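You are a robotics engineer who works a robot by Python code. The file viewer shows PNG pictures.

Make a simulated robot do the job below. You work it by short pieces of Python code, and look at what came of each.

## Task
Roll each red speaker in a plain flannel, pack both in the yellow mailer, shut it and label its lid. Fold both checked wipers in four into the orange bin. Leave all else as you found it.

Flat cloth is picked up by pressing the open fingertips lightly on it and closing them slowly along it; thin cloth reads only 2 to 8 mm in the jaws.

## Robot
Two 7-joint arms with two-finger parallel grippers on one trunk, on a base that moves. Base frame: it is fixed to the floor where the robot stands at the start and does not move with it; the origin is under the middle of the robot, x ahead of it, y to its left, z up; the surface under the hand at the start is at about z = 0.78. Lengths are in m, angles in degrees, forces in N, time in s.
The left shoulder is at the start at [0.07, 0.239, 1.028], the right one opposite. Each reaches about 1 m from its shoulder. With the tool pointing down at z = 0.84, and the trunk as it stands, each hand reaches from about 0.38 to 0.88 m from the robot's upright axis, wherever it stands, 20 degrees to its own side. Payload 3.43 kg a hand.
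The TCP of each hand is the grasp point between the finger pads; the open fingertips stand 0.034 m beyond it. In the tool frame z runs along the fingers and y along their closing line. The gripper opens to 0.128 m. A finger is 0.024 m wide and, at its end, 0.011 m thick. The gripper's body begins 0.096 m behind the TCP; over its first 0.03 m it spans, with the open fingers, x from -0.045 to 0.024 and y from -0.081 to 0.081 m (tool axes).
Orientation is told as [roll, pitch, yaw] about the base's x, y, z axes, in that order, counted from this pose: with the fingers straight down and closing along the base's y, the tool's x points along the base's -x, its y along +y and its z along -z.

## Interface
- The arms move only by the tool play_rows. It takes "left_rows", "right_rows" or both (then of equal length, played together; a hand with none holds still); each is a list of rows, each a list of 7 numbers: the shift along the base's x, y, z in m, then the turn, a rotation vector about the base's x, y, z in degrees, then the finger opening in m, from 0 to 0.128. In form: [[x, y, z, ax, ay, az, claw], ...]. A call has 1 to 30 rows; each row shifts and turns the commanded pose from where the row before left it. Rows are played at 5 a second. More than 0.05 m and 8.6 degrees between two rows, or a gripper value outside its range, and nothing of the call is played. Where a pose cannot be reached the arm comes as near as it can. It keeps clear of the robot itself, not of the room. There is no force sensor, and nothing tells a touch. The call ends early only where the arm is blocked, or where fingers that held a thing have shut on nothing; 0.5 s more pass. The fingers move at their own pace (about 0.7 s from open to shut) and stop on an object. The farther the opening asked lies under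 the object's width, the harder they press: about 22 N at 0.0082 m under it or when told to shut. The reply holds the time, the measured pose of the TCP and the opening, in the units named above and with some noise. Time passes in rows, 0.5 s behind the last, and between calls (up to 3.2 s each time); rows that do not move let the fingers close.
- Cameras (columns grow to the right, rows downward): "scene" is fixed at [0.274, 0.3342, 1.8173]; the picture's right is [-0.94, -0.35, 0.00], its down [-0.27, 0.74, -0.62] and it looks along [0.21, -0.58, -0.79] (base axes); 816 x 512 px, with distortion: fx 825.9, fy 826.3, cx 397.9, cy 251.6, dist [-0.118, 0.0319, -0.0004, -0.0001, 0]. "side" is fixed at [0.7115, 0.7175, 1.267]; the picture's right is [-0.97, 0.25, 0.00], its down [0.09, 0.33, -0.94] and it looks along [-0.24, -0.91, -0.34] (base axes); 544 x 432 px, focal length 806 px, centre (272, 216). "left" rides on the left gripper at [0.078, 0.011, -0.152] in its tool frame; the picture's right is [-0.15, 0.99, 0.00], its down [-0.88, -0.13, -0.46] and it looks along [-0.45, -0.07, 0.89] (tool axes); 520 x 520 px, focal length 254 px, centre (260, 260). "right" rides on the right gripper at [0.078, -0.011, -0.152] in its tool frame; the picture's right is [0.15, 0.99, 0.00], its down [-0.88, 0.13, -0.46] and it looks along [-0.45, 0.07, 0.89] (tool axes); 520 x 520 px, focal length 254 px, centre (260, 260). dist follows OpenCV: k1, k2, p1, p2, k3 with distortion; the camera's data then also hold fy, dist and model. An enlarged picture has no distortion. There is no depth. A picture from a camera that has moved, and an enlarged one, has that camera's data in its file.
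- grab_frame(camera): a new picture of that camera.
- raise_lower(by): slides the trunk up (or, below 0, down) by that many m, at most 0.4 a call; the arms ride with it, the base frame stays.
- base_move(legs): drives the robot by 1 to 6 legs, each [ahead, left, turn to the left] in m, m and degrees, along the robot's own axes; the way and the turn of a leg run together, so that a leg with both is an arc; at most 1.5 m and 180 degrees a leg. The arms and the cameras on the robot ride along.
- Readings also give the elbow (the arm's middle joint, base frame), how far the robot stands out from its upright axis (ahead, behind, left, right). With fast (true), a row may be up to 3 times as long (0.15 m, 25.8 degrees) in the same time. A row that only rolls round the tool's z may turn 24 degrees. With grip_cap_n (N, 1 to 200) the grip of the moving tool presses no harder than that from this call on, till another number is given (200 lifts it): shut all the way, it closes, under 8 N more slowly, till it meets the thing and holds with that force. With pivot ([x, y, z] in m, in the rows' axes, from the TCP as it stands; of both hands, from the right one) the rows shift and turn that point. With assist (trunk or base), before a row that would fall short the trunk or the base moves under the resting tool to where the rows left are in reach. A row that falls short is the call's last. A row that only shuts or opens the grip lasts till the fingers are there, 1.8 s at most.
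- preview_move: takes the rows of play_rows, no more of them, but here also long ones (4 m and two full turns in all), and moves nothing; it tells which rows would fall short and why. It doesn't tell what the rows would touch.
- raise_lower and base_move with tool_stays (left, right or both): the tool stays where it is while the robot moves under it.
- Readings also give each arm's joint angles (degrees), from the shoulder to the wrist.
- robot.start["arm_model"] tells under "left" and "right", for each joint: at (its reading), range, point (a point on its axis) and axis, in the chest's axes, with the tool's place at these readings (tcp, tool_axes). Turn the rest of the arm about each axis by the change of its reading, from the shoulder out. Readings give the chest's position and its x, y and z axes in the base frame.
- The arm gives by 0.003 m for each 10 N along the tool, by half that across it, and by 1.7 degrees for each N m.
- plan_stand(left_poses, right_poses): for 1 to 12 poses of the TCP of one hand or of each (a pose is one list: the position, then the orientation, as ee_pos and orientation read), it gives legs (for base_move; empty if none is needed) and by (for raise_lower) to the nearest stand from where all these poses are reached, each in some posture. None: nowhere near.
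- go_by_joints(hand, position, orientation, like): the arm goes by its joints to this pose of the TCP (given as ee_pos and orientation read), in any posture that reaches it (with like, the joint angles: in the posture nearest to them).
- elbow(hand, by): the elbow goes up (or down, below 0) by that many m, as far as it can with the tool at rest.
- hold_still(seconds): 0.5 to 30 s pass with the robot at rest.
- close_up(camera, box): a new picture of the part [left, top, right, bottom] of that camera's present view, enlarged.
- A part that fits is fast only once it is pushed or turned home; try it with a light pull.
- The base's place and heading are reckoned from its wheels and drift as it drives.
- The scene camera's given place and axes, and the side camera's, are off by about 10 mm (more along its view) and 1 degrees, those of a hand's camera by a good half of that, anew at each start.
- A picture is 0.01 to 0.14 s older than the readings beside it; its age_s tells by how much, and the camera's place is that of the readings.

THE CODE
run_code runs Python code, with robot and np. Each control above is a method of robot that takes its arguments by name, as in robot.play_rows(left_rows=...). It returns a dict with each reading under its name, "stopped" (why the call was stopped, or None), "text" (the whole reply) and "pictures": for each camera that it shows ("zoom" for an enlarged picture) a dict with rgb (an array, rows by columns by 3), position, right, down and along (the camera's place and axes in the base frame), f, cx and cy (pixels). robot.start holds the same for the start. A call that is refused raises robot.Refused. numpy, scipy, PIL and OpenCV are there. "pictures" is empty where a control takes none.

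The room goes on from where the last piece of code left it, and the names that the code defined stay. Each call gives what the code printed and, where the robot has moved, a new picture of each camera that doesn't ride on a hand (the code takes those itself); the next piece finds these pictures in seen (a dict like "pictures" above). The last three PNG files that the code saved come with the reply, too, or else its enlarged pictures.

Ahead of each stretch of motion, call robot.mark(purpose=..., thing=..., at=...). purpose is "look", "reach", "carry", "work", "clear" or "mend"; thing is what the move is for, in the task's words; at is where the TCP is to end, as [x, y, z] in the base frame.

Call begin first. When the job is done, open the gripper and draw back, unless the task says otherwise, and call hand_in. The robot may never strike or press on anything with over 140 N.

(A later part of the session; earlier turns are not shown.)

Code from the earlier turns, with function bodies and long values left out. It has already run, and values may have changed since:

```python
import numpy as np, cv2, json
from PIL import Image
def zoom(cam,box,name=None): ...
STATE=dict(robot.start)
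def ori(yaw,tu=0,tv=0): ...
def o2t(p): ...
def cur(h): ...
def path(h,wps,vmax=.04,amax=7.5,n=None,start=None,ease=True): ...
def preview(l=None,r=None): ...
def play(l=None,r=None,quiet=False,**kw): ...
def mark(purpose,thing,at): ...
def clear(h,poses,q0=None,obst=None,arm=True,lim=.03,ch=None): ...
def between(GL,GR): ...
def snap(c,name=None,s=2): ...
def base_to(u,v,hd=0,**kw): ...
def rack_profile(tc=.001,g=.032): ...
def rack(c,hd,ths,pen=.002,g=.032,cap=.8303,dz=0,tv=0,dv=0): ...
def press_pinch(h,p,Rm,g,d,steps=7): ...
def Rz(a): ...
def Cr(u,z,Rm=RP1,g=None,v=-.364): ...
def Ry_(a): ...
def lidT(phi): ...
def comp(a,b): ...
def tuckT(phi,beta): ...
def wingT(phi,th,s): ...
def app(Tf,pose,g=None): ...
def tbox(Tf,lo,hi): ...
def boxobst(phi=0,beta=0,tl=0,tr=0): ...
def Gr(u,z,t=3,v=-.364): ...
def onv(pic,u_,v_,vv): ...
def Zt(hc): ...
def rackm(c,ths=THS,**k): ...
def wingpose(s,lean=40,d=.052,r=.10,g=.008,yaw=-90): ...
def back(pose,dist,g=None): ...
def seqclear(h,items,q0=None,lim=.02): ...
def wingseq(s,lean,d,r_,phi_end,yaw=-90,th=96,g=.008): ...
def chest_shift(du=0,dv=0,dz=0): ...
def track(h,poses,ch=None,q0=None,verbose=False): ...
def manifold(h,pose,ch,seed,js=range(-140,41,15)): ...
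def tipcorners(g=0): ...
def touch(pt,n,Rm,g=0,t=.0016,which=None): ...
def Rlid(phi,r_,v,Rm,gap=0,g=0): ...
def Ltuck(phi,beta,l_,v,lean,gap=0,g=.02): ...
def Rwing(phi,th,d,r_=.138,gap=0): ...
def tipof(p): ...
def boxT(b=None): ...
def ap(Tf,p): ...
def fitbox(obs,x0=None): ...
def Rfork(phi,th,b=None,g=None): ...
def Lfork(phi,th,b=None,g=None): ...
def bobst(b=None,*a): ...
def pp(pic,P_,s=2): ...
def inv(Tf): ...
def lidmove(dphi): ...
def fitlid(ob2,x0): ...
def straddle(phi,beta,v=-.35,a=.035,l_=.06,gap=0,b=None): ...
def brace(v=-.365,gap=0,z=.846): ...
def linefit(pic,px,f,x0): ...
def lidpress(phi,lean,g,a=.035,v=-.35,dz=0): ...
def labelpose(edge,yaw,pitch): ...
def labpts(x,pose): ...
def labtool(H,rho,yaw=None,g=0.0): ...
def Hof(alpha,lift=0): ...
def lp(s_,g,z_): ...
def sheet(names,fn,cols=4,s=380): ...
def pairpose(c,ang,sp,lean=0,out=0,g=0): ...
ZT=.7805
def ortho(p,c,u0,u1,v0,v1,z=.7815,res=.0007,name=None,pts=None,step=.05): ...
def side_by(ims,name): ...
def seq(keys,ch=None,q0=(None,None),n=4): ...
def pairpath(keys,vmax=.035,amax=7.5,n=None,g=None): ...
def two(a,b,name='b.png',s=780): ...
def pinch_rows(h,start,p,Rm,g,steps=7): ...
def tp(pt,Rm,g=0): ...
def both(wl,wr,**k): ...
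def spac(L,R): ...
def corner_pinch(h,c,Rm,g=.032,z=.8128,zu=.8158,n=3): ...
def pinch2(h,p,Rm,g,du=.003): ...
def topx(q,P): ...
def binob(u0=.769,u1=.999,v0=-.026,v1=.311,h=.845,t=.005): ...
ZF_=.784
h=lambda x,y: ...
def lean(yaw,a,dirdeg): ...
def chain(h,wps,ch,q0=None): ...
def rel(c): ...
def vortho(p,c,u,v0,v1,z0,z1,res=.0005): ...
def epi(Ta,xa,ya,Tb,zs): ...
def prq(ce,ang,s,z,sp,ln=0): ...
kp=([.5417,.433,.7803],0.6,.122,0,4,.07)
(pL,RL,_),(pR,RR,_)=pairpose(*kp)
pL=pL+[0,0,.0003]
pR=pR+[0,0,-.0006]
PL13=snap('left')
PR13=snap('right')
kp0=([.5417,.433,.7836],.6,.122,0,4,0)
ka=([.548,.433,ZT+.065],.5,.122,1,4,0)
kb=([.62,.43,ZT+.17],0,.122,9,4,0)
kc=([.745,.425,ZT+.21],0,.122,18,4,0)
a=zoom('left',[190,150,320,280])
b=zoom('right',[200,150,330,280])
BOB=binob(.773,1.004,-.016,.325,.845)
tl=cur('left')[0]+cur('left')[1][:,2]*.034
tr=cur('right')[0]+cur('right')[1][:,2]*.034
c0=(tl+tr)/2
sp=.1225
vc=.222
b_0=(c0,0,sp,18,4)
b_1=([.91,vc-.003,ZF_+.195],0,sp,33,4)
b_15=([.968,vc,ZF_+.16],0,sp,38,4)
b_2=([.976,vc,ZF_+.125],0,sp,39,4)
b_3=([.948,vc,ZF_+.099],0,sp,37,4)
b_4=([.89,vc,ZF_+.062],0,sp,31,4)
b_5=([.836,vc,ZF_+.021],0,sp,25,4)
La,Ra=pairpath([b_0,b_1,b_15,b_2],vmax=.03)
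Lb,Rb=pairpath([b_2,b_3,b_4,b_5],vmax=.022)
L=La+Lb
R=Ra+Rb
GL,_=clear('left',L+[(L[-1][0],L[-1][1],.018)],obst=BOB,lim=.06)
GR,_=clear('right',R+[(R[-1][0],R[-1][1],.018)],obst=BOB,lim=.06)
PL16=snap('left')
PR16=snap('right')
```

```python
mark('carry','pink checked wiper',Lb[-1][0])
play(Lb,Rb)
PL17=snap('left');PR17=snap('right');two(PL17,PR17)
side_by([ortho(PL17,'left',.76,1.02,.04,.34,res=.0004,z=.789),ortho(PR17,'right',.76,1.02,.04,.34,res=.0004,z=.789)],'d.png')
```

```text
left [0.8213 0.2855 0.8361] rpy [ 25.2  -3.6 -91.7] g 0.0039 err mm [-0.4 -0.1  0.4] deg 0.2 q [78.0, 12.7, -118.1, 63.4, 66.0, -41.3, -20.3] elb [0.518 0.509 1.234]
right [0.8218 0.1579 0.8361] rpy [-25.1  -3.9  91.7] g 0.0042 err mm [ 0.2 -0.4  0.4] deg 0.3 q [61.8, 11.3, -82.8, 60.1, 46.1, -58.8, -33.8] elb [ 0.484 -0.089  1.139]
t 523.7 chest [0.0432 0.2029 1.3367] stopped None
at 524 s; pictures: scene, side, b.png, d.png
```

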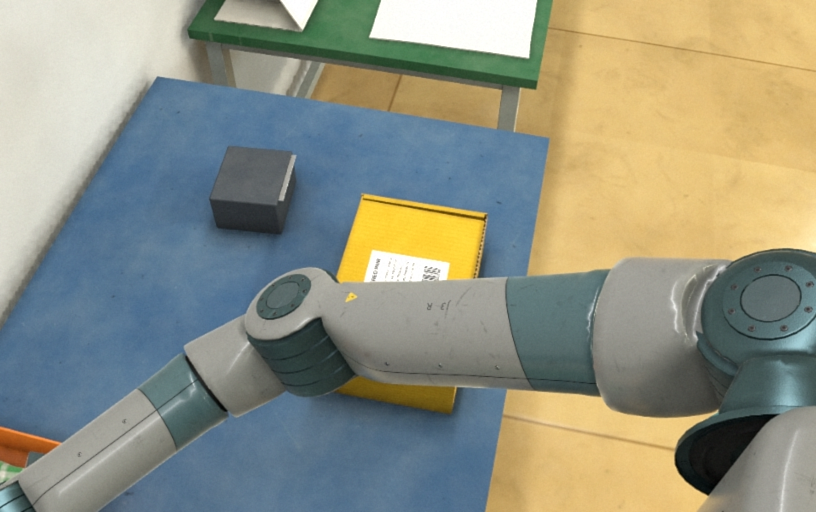

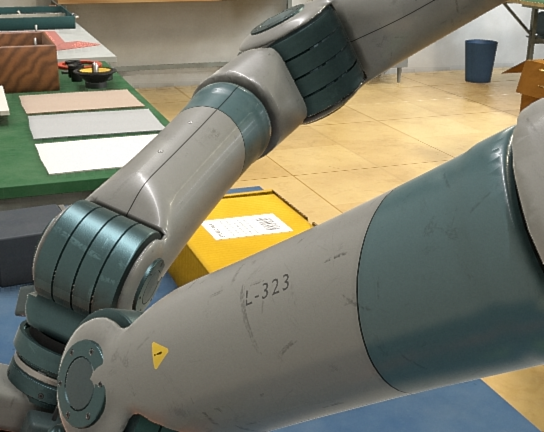

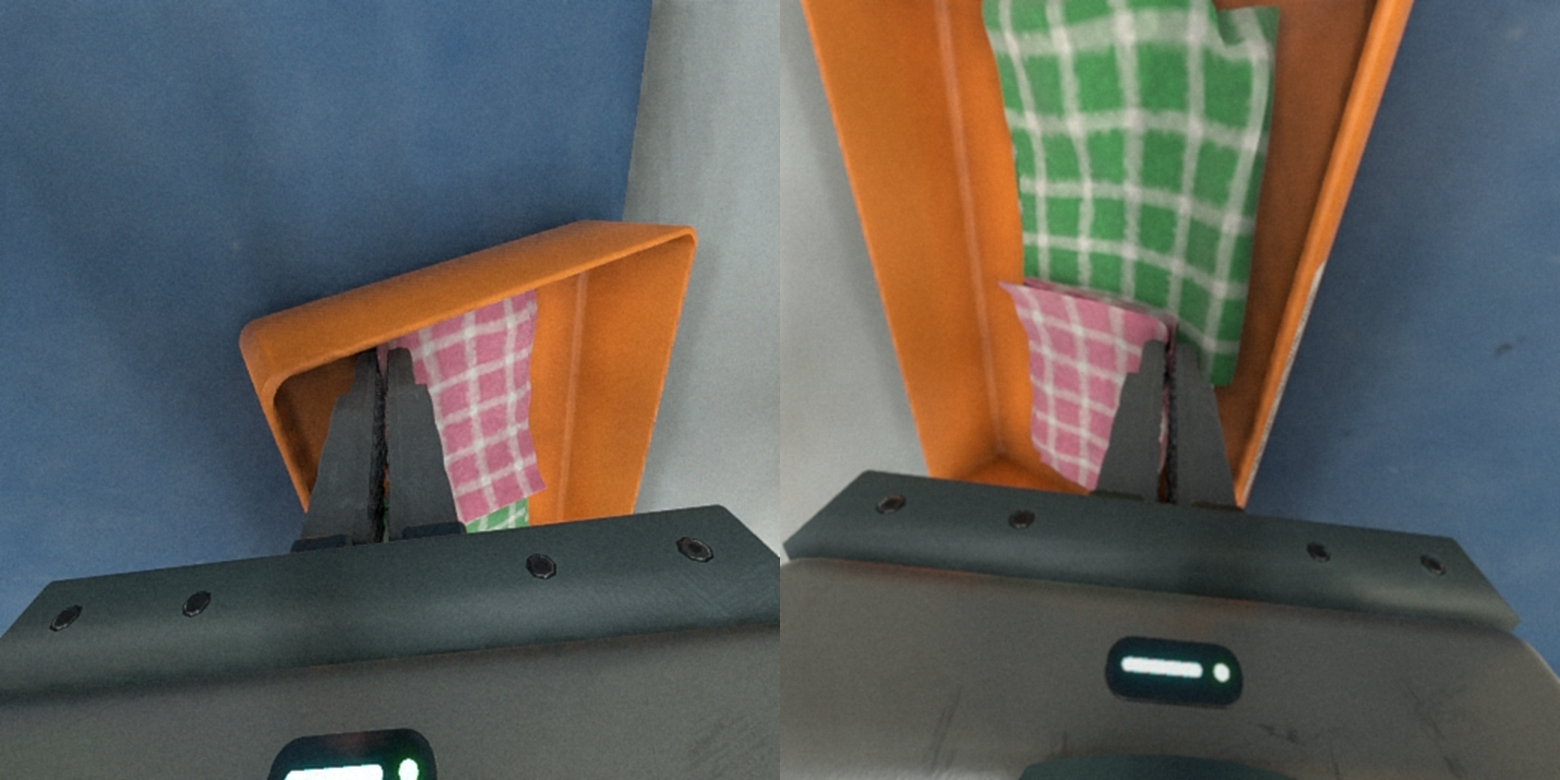

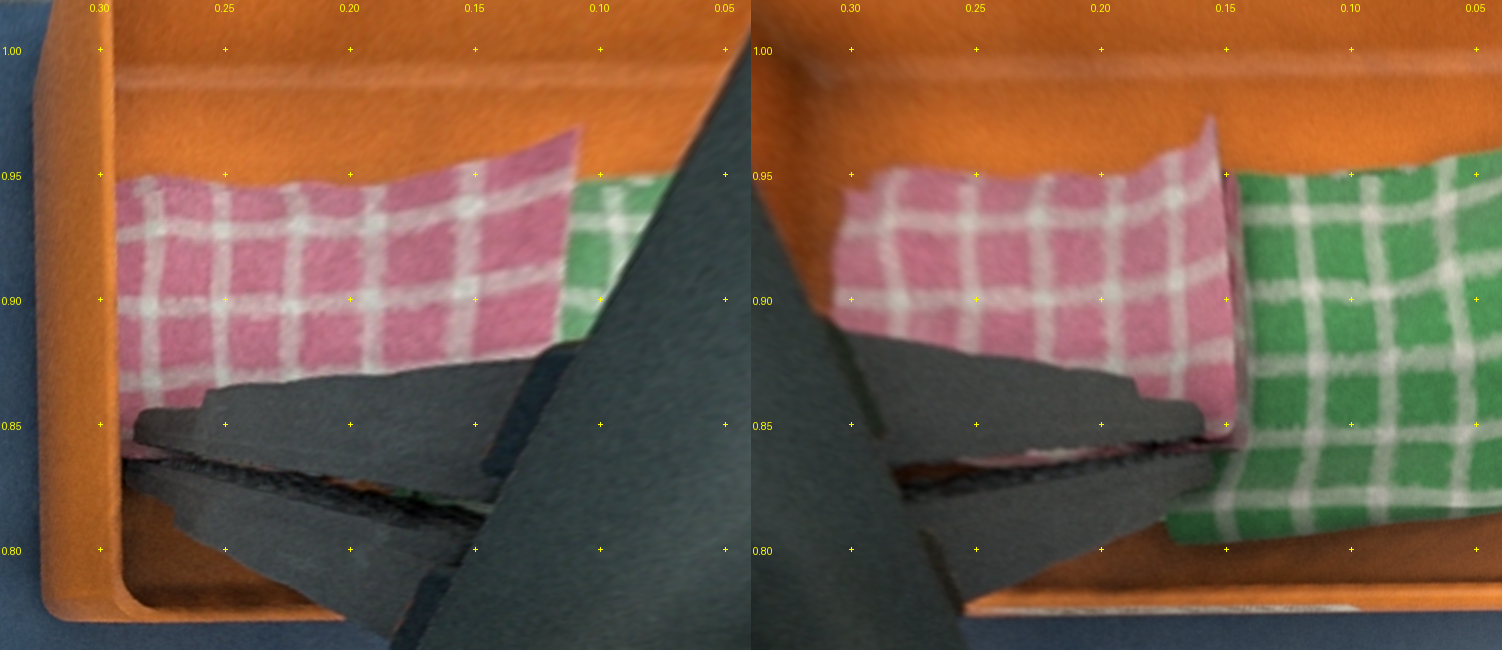

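```python
l0=cur('left');r0=cur('right')
Lr=[rel(l0)]+path('left',[back(l0,.045,.018)],start=rel(l0),n=3);Rr=[rel(r0)]+path('right',[back(r0,.045,.018)],start=rel(r0),n=3)
fL=tp([.69,.31,ZT+.22],ori(-90,16),.09);fR=tp([.69,.07,ZT+.22],ori(90,16),.09)
wl=[(Lr[-1][0]+[-.015,.002,.05],ori(-90,22,-3),.024),fL];wr=[(Rr[-1][0]+[-.015,-.006,.05],ori(90,22,3),.024),fR]
n=max(len(path('left',wl,start=Lr[-1])),len(path('right',wr,start=Rr[-1])))
Lh=path('left',wl,start=Lr[-1],n=n);Rh=path('right',wr,start=Rr[-1],n=n)
GL,_=clear('left',Lr+Lh,obst=BOB,lim=.03);GR,_=clear('right',Rr+Rh,obst=BOB,lim=.03);between(GL,GR);preview(Lr+Lh,Rr+Rh)
mark('clear','pink checked wiper',Lh[-1][0])
play(Lr+Lh,Rr+Rh)
PL18=snap('left');PR18=snap('right');two(PL18,PR18)
side_by([ortho(PL18,'left',.76,1.02,-.03,.34,res=.0005,z=.789),ortho(PR18,'right',.76,1.02,-.03,.34,res=.0005,z=.789)],'d.png')
```

```text
left n 12 {('fing', 'table'): (0.0158, 0), ('fing', 'bn'): (0.0097, 1), ('fing', 'bl'): (0.0193, 0)} ikerr 0.0 q [ 100.   26. -116.  104.   77.  -64.   -7.]
right n 12 {('fing', 'table'): (0.0158, 0), ('fing', 'bn'): (0.0097, 1)} ikerr 0.0 q [ 73.  32. -78. 105.  62. -91. -20.]
hand to hand (0.0514, 0, 'body', 'body')
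every row is in reach
left [0.6804 0.3097 1.0342] rpy [ 16.    0.1 -89.9] g 0.09 err mm [-0.2 -0.3  1. ] deg 0.1 q [100.1, 25.9, -115.9, 104.5, 76.3, -64.2, -6.9] elb [0.501 0.603 1.393]
right [0.68   0.0694 1.0343] rpy [-16.1   0.   90.1] g 0.0902 err mm [-0.6 -0.6  1.1] deg 0.1 q [73.6, 32.2, -78.7, 105.7, 61.9, -90.6, -19.5] elb [ 0.472 -0.238  1.236]
t 528.0 chest [0.0424 0.2024 1.3366] stopped None
at 528 s; pictures: scene, side, b.png, d.png
```

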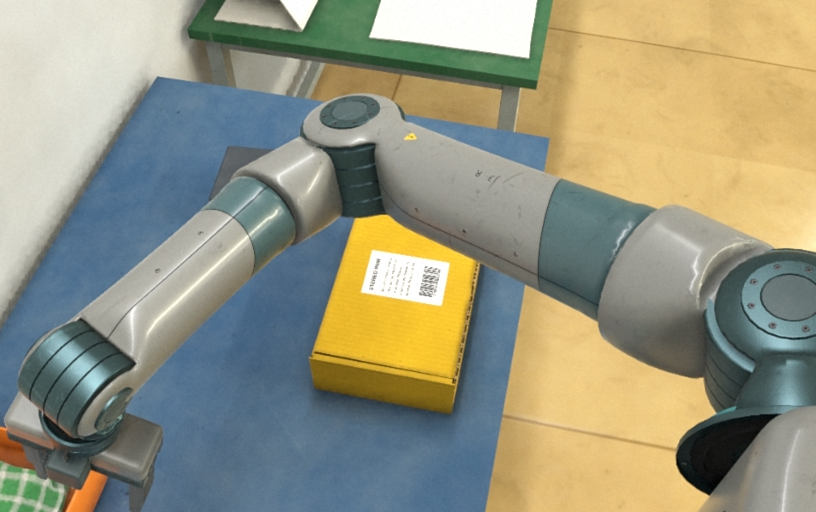

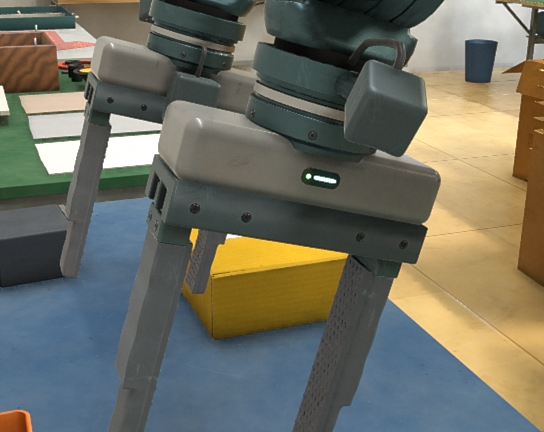

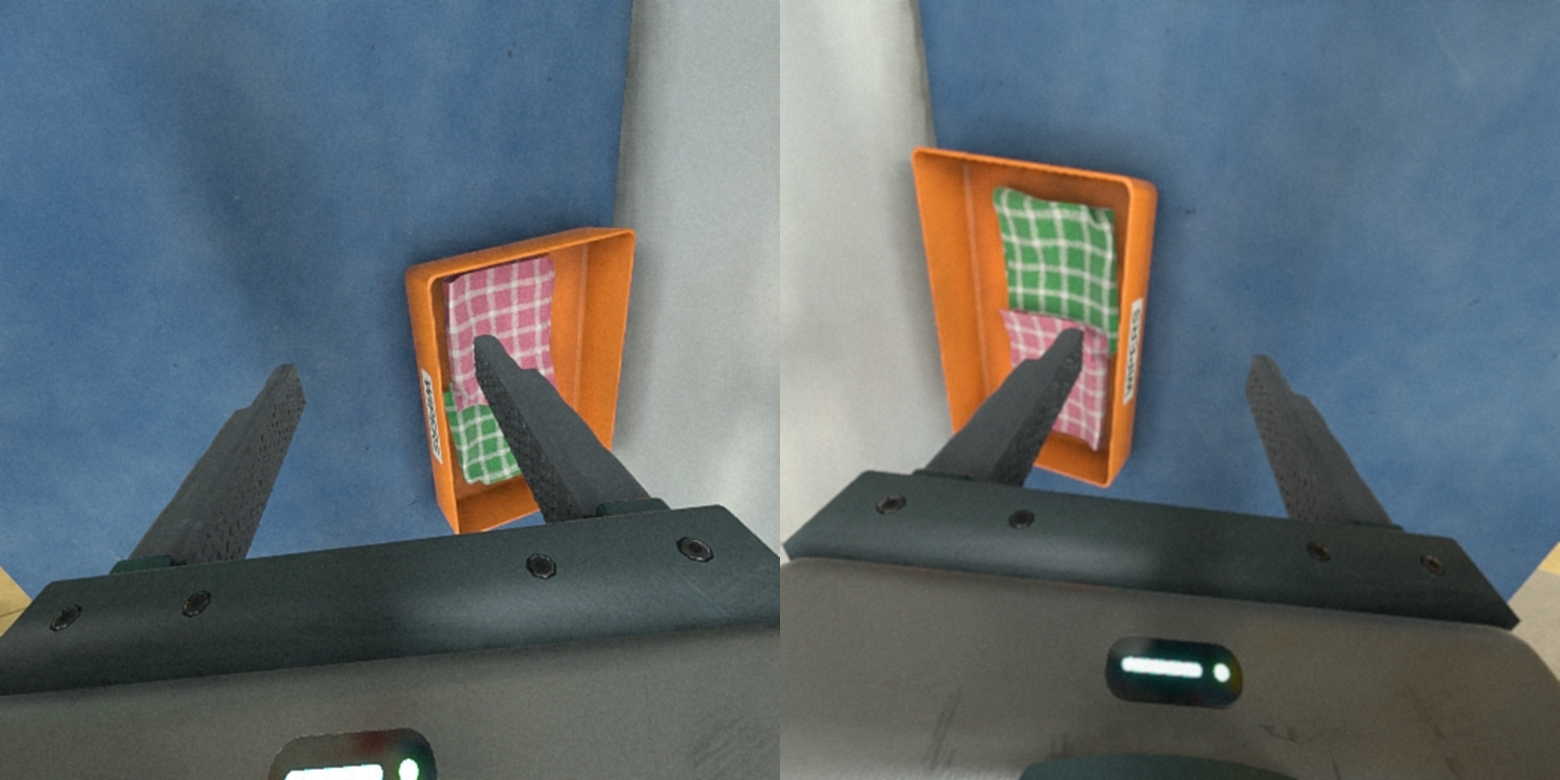

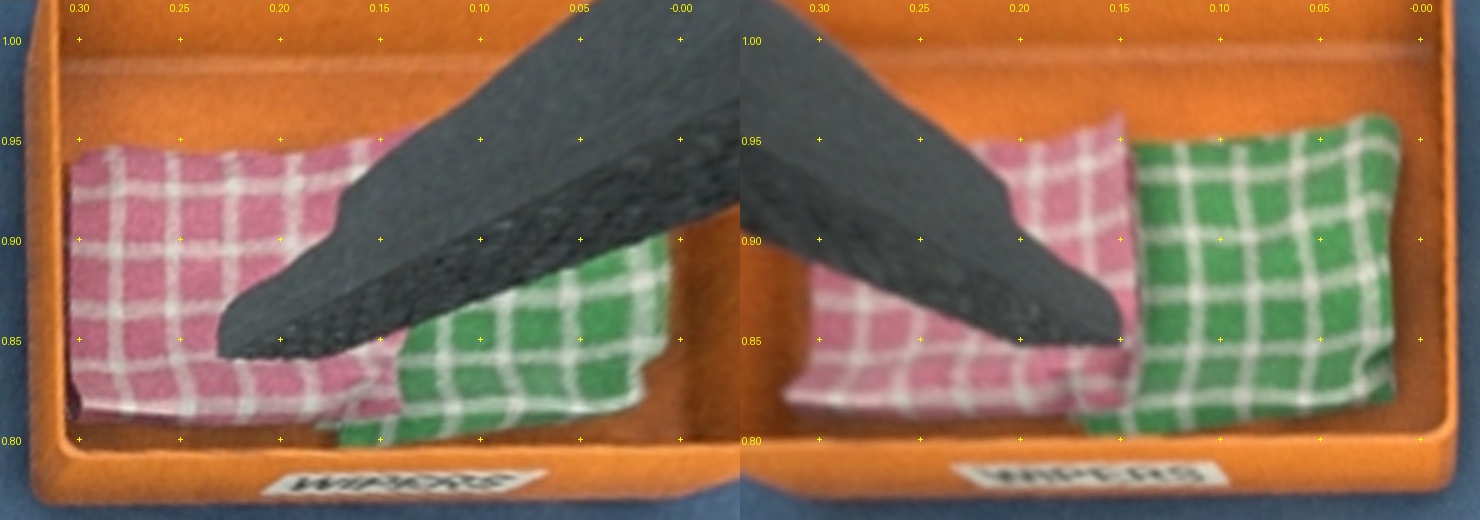

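```python
a=zoom('left',[262,145,432,315]);b=zoom('right',[85,95,265,325]);two(a,b,'c.png',760)
zoom('scene',[190,130,500,420],'a.png')
side_by([Image.open('pics/000_scene.png').convert('RGB'),Image.fromarray(snap('scene')['rgb'])],'d.png')
```

```text
at 528 s; pictures: c.png, a.png, d.png
```

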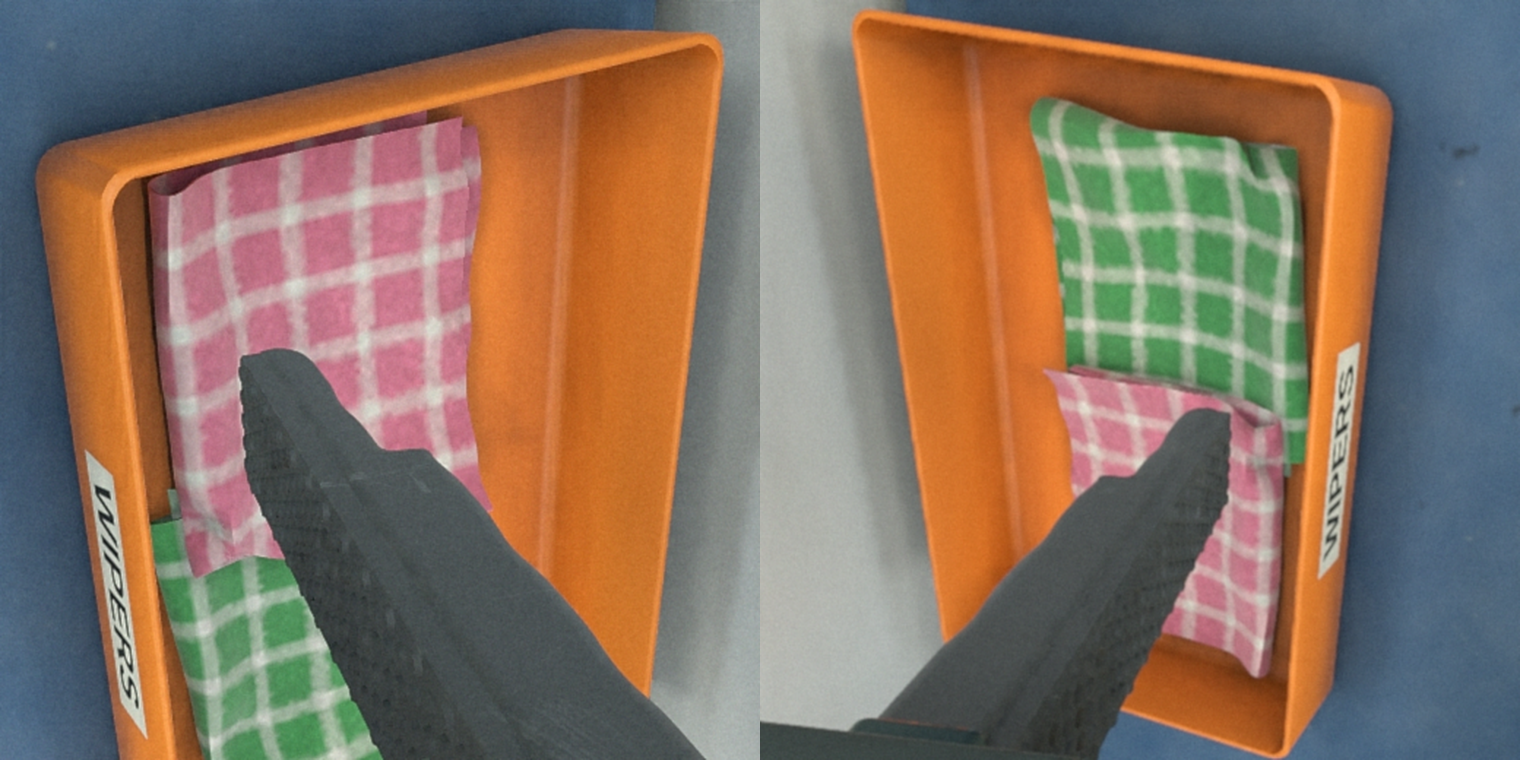

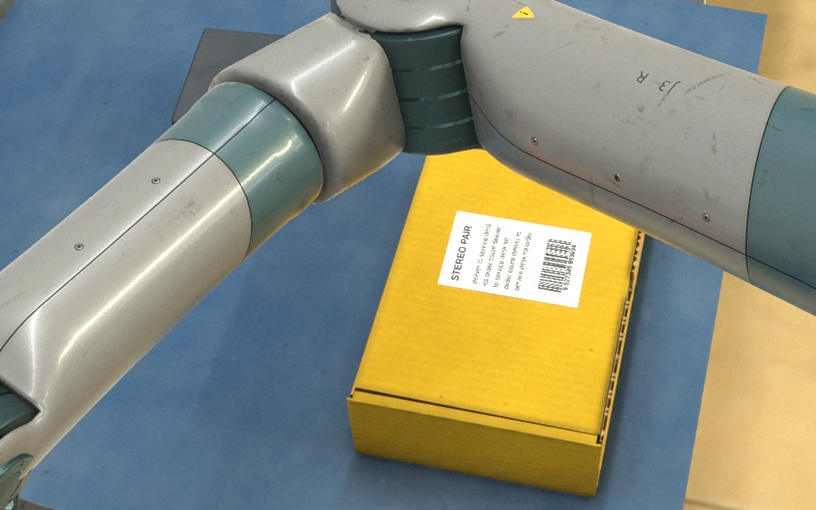

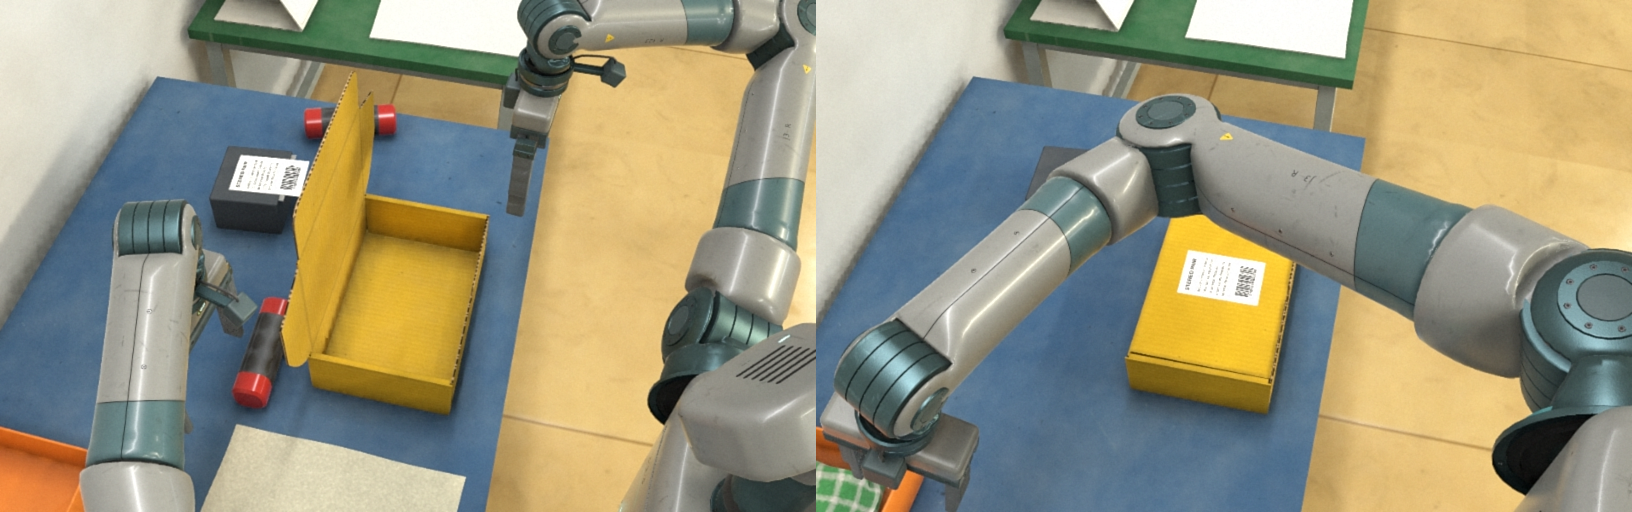

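Request:
hand_in()

```text
Handed in.
```

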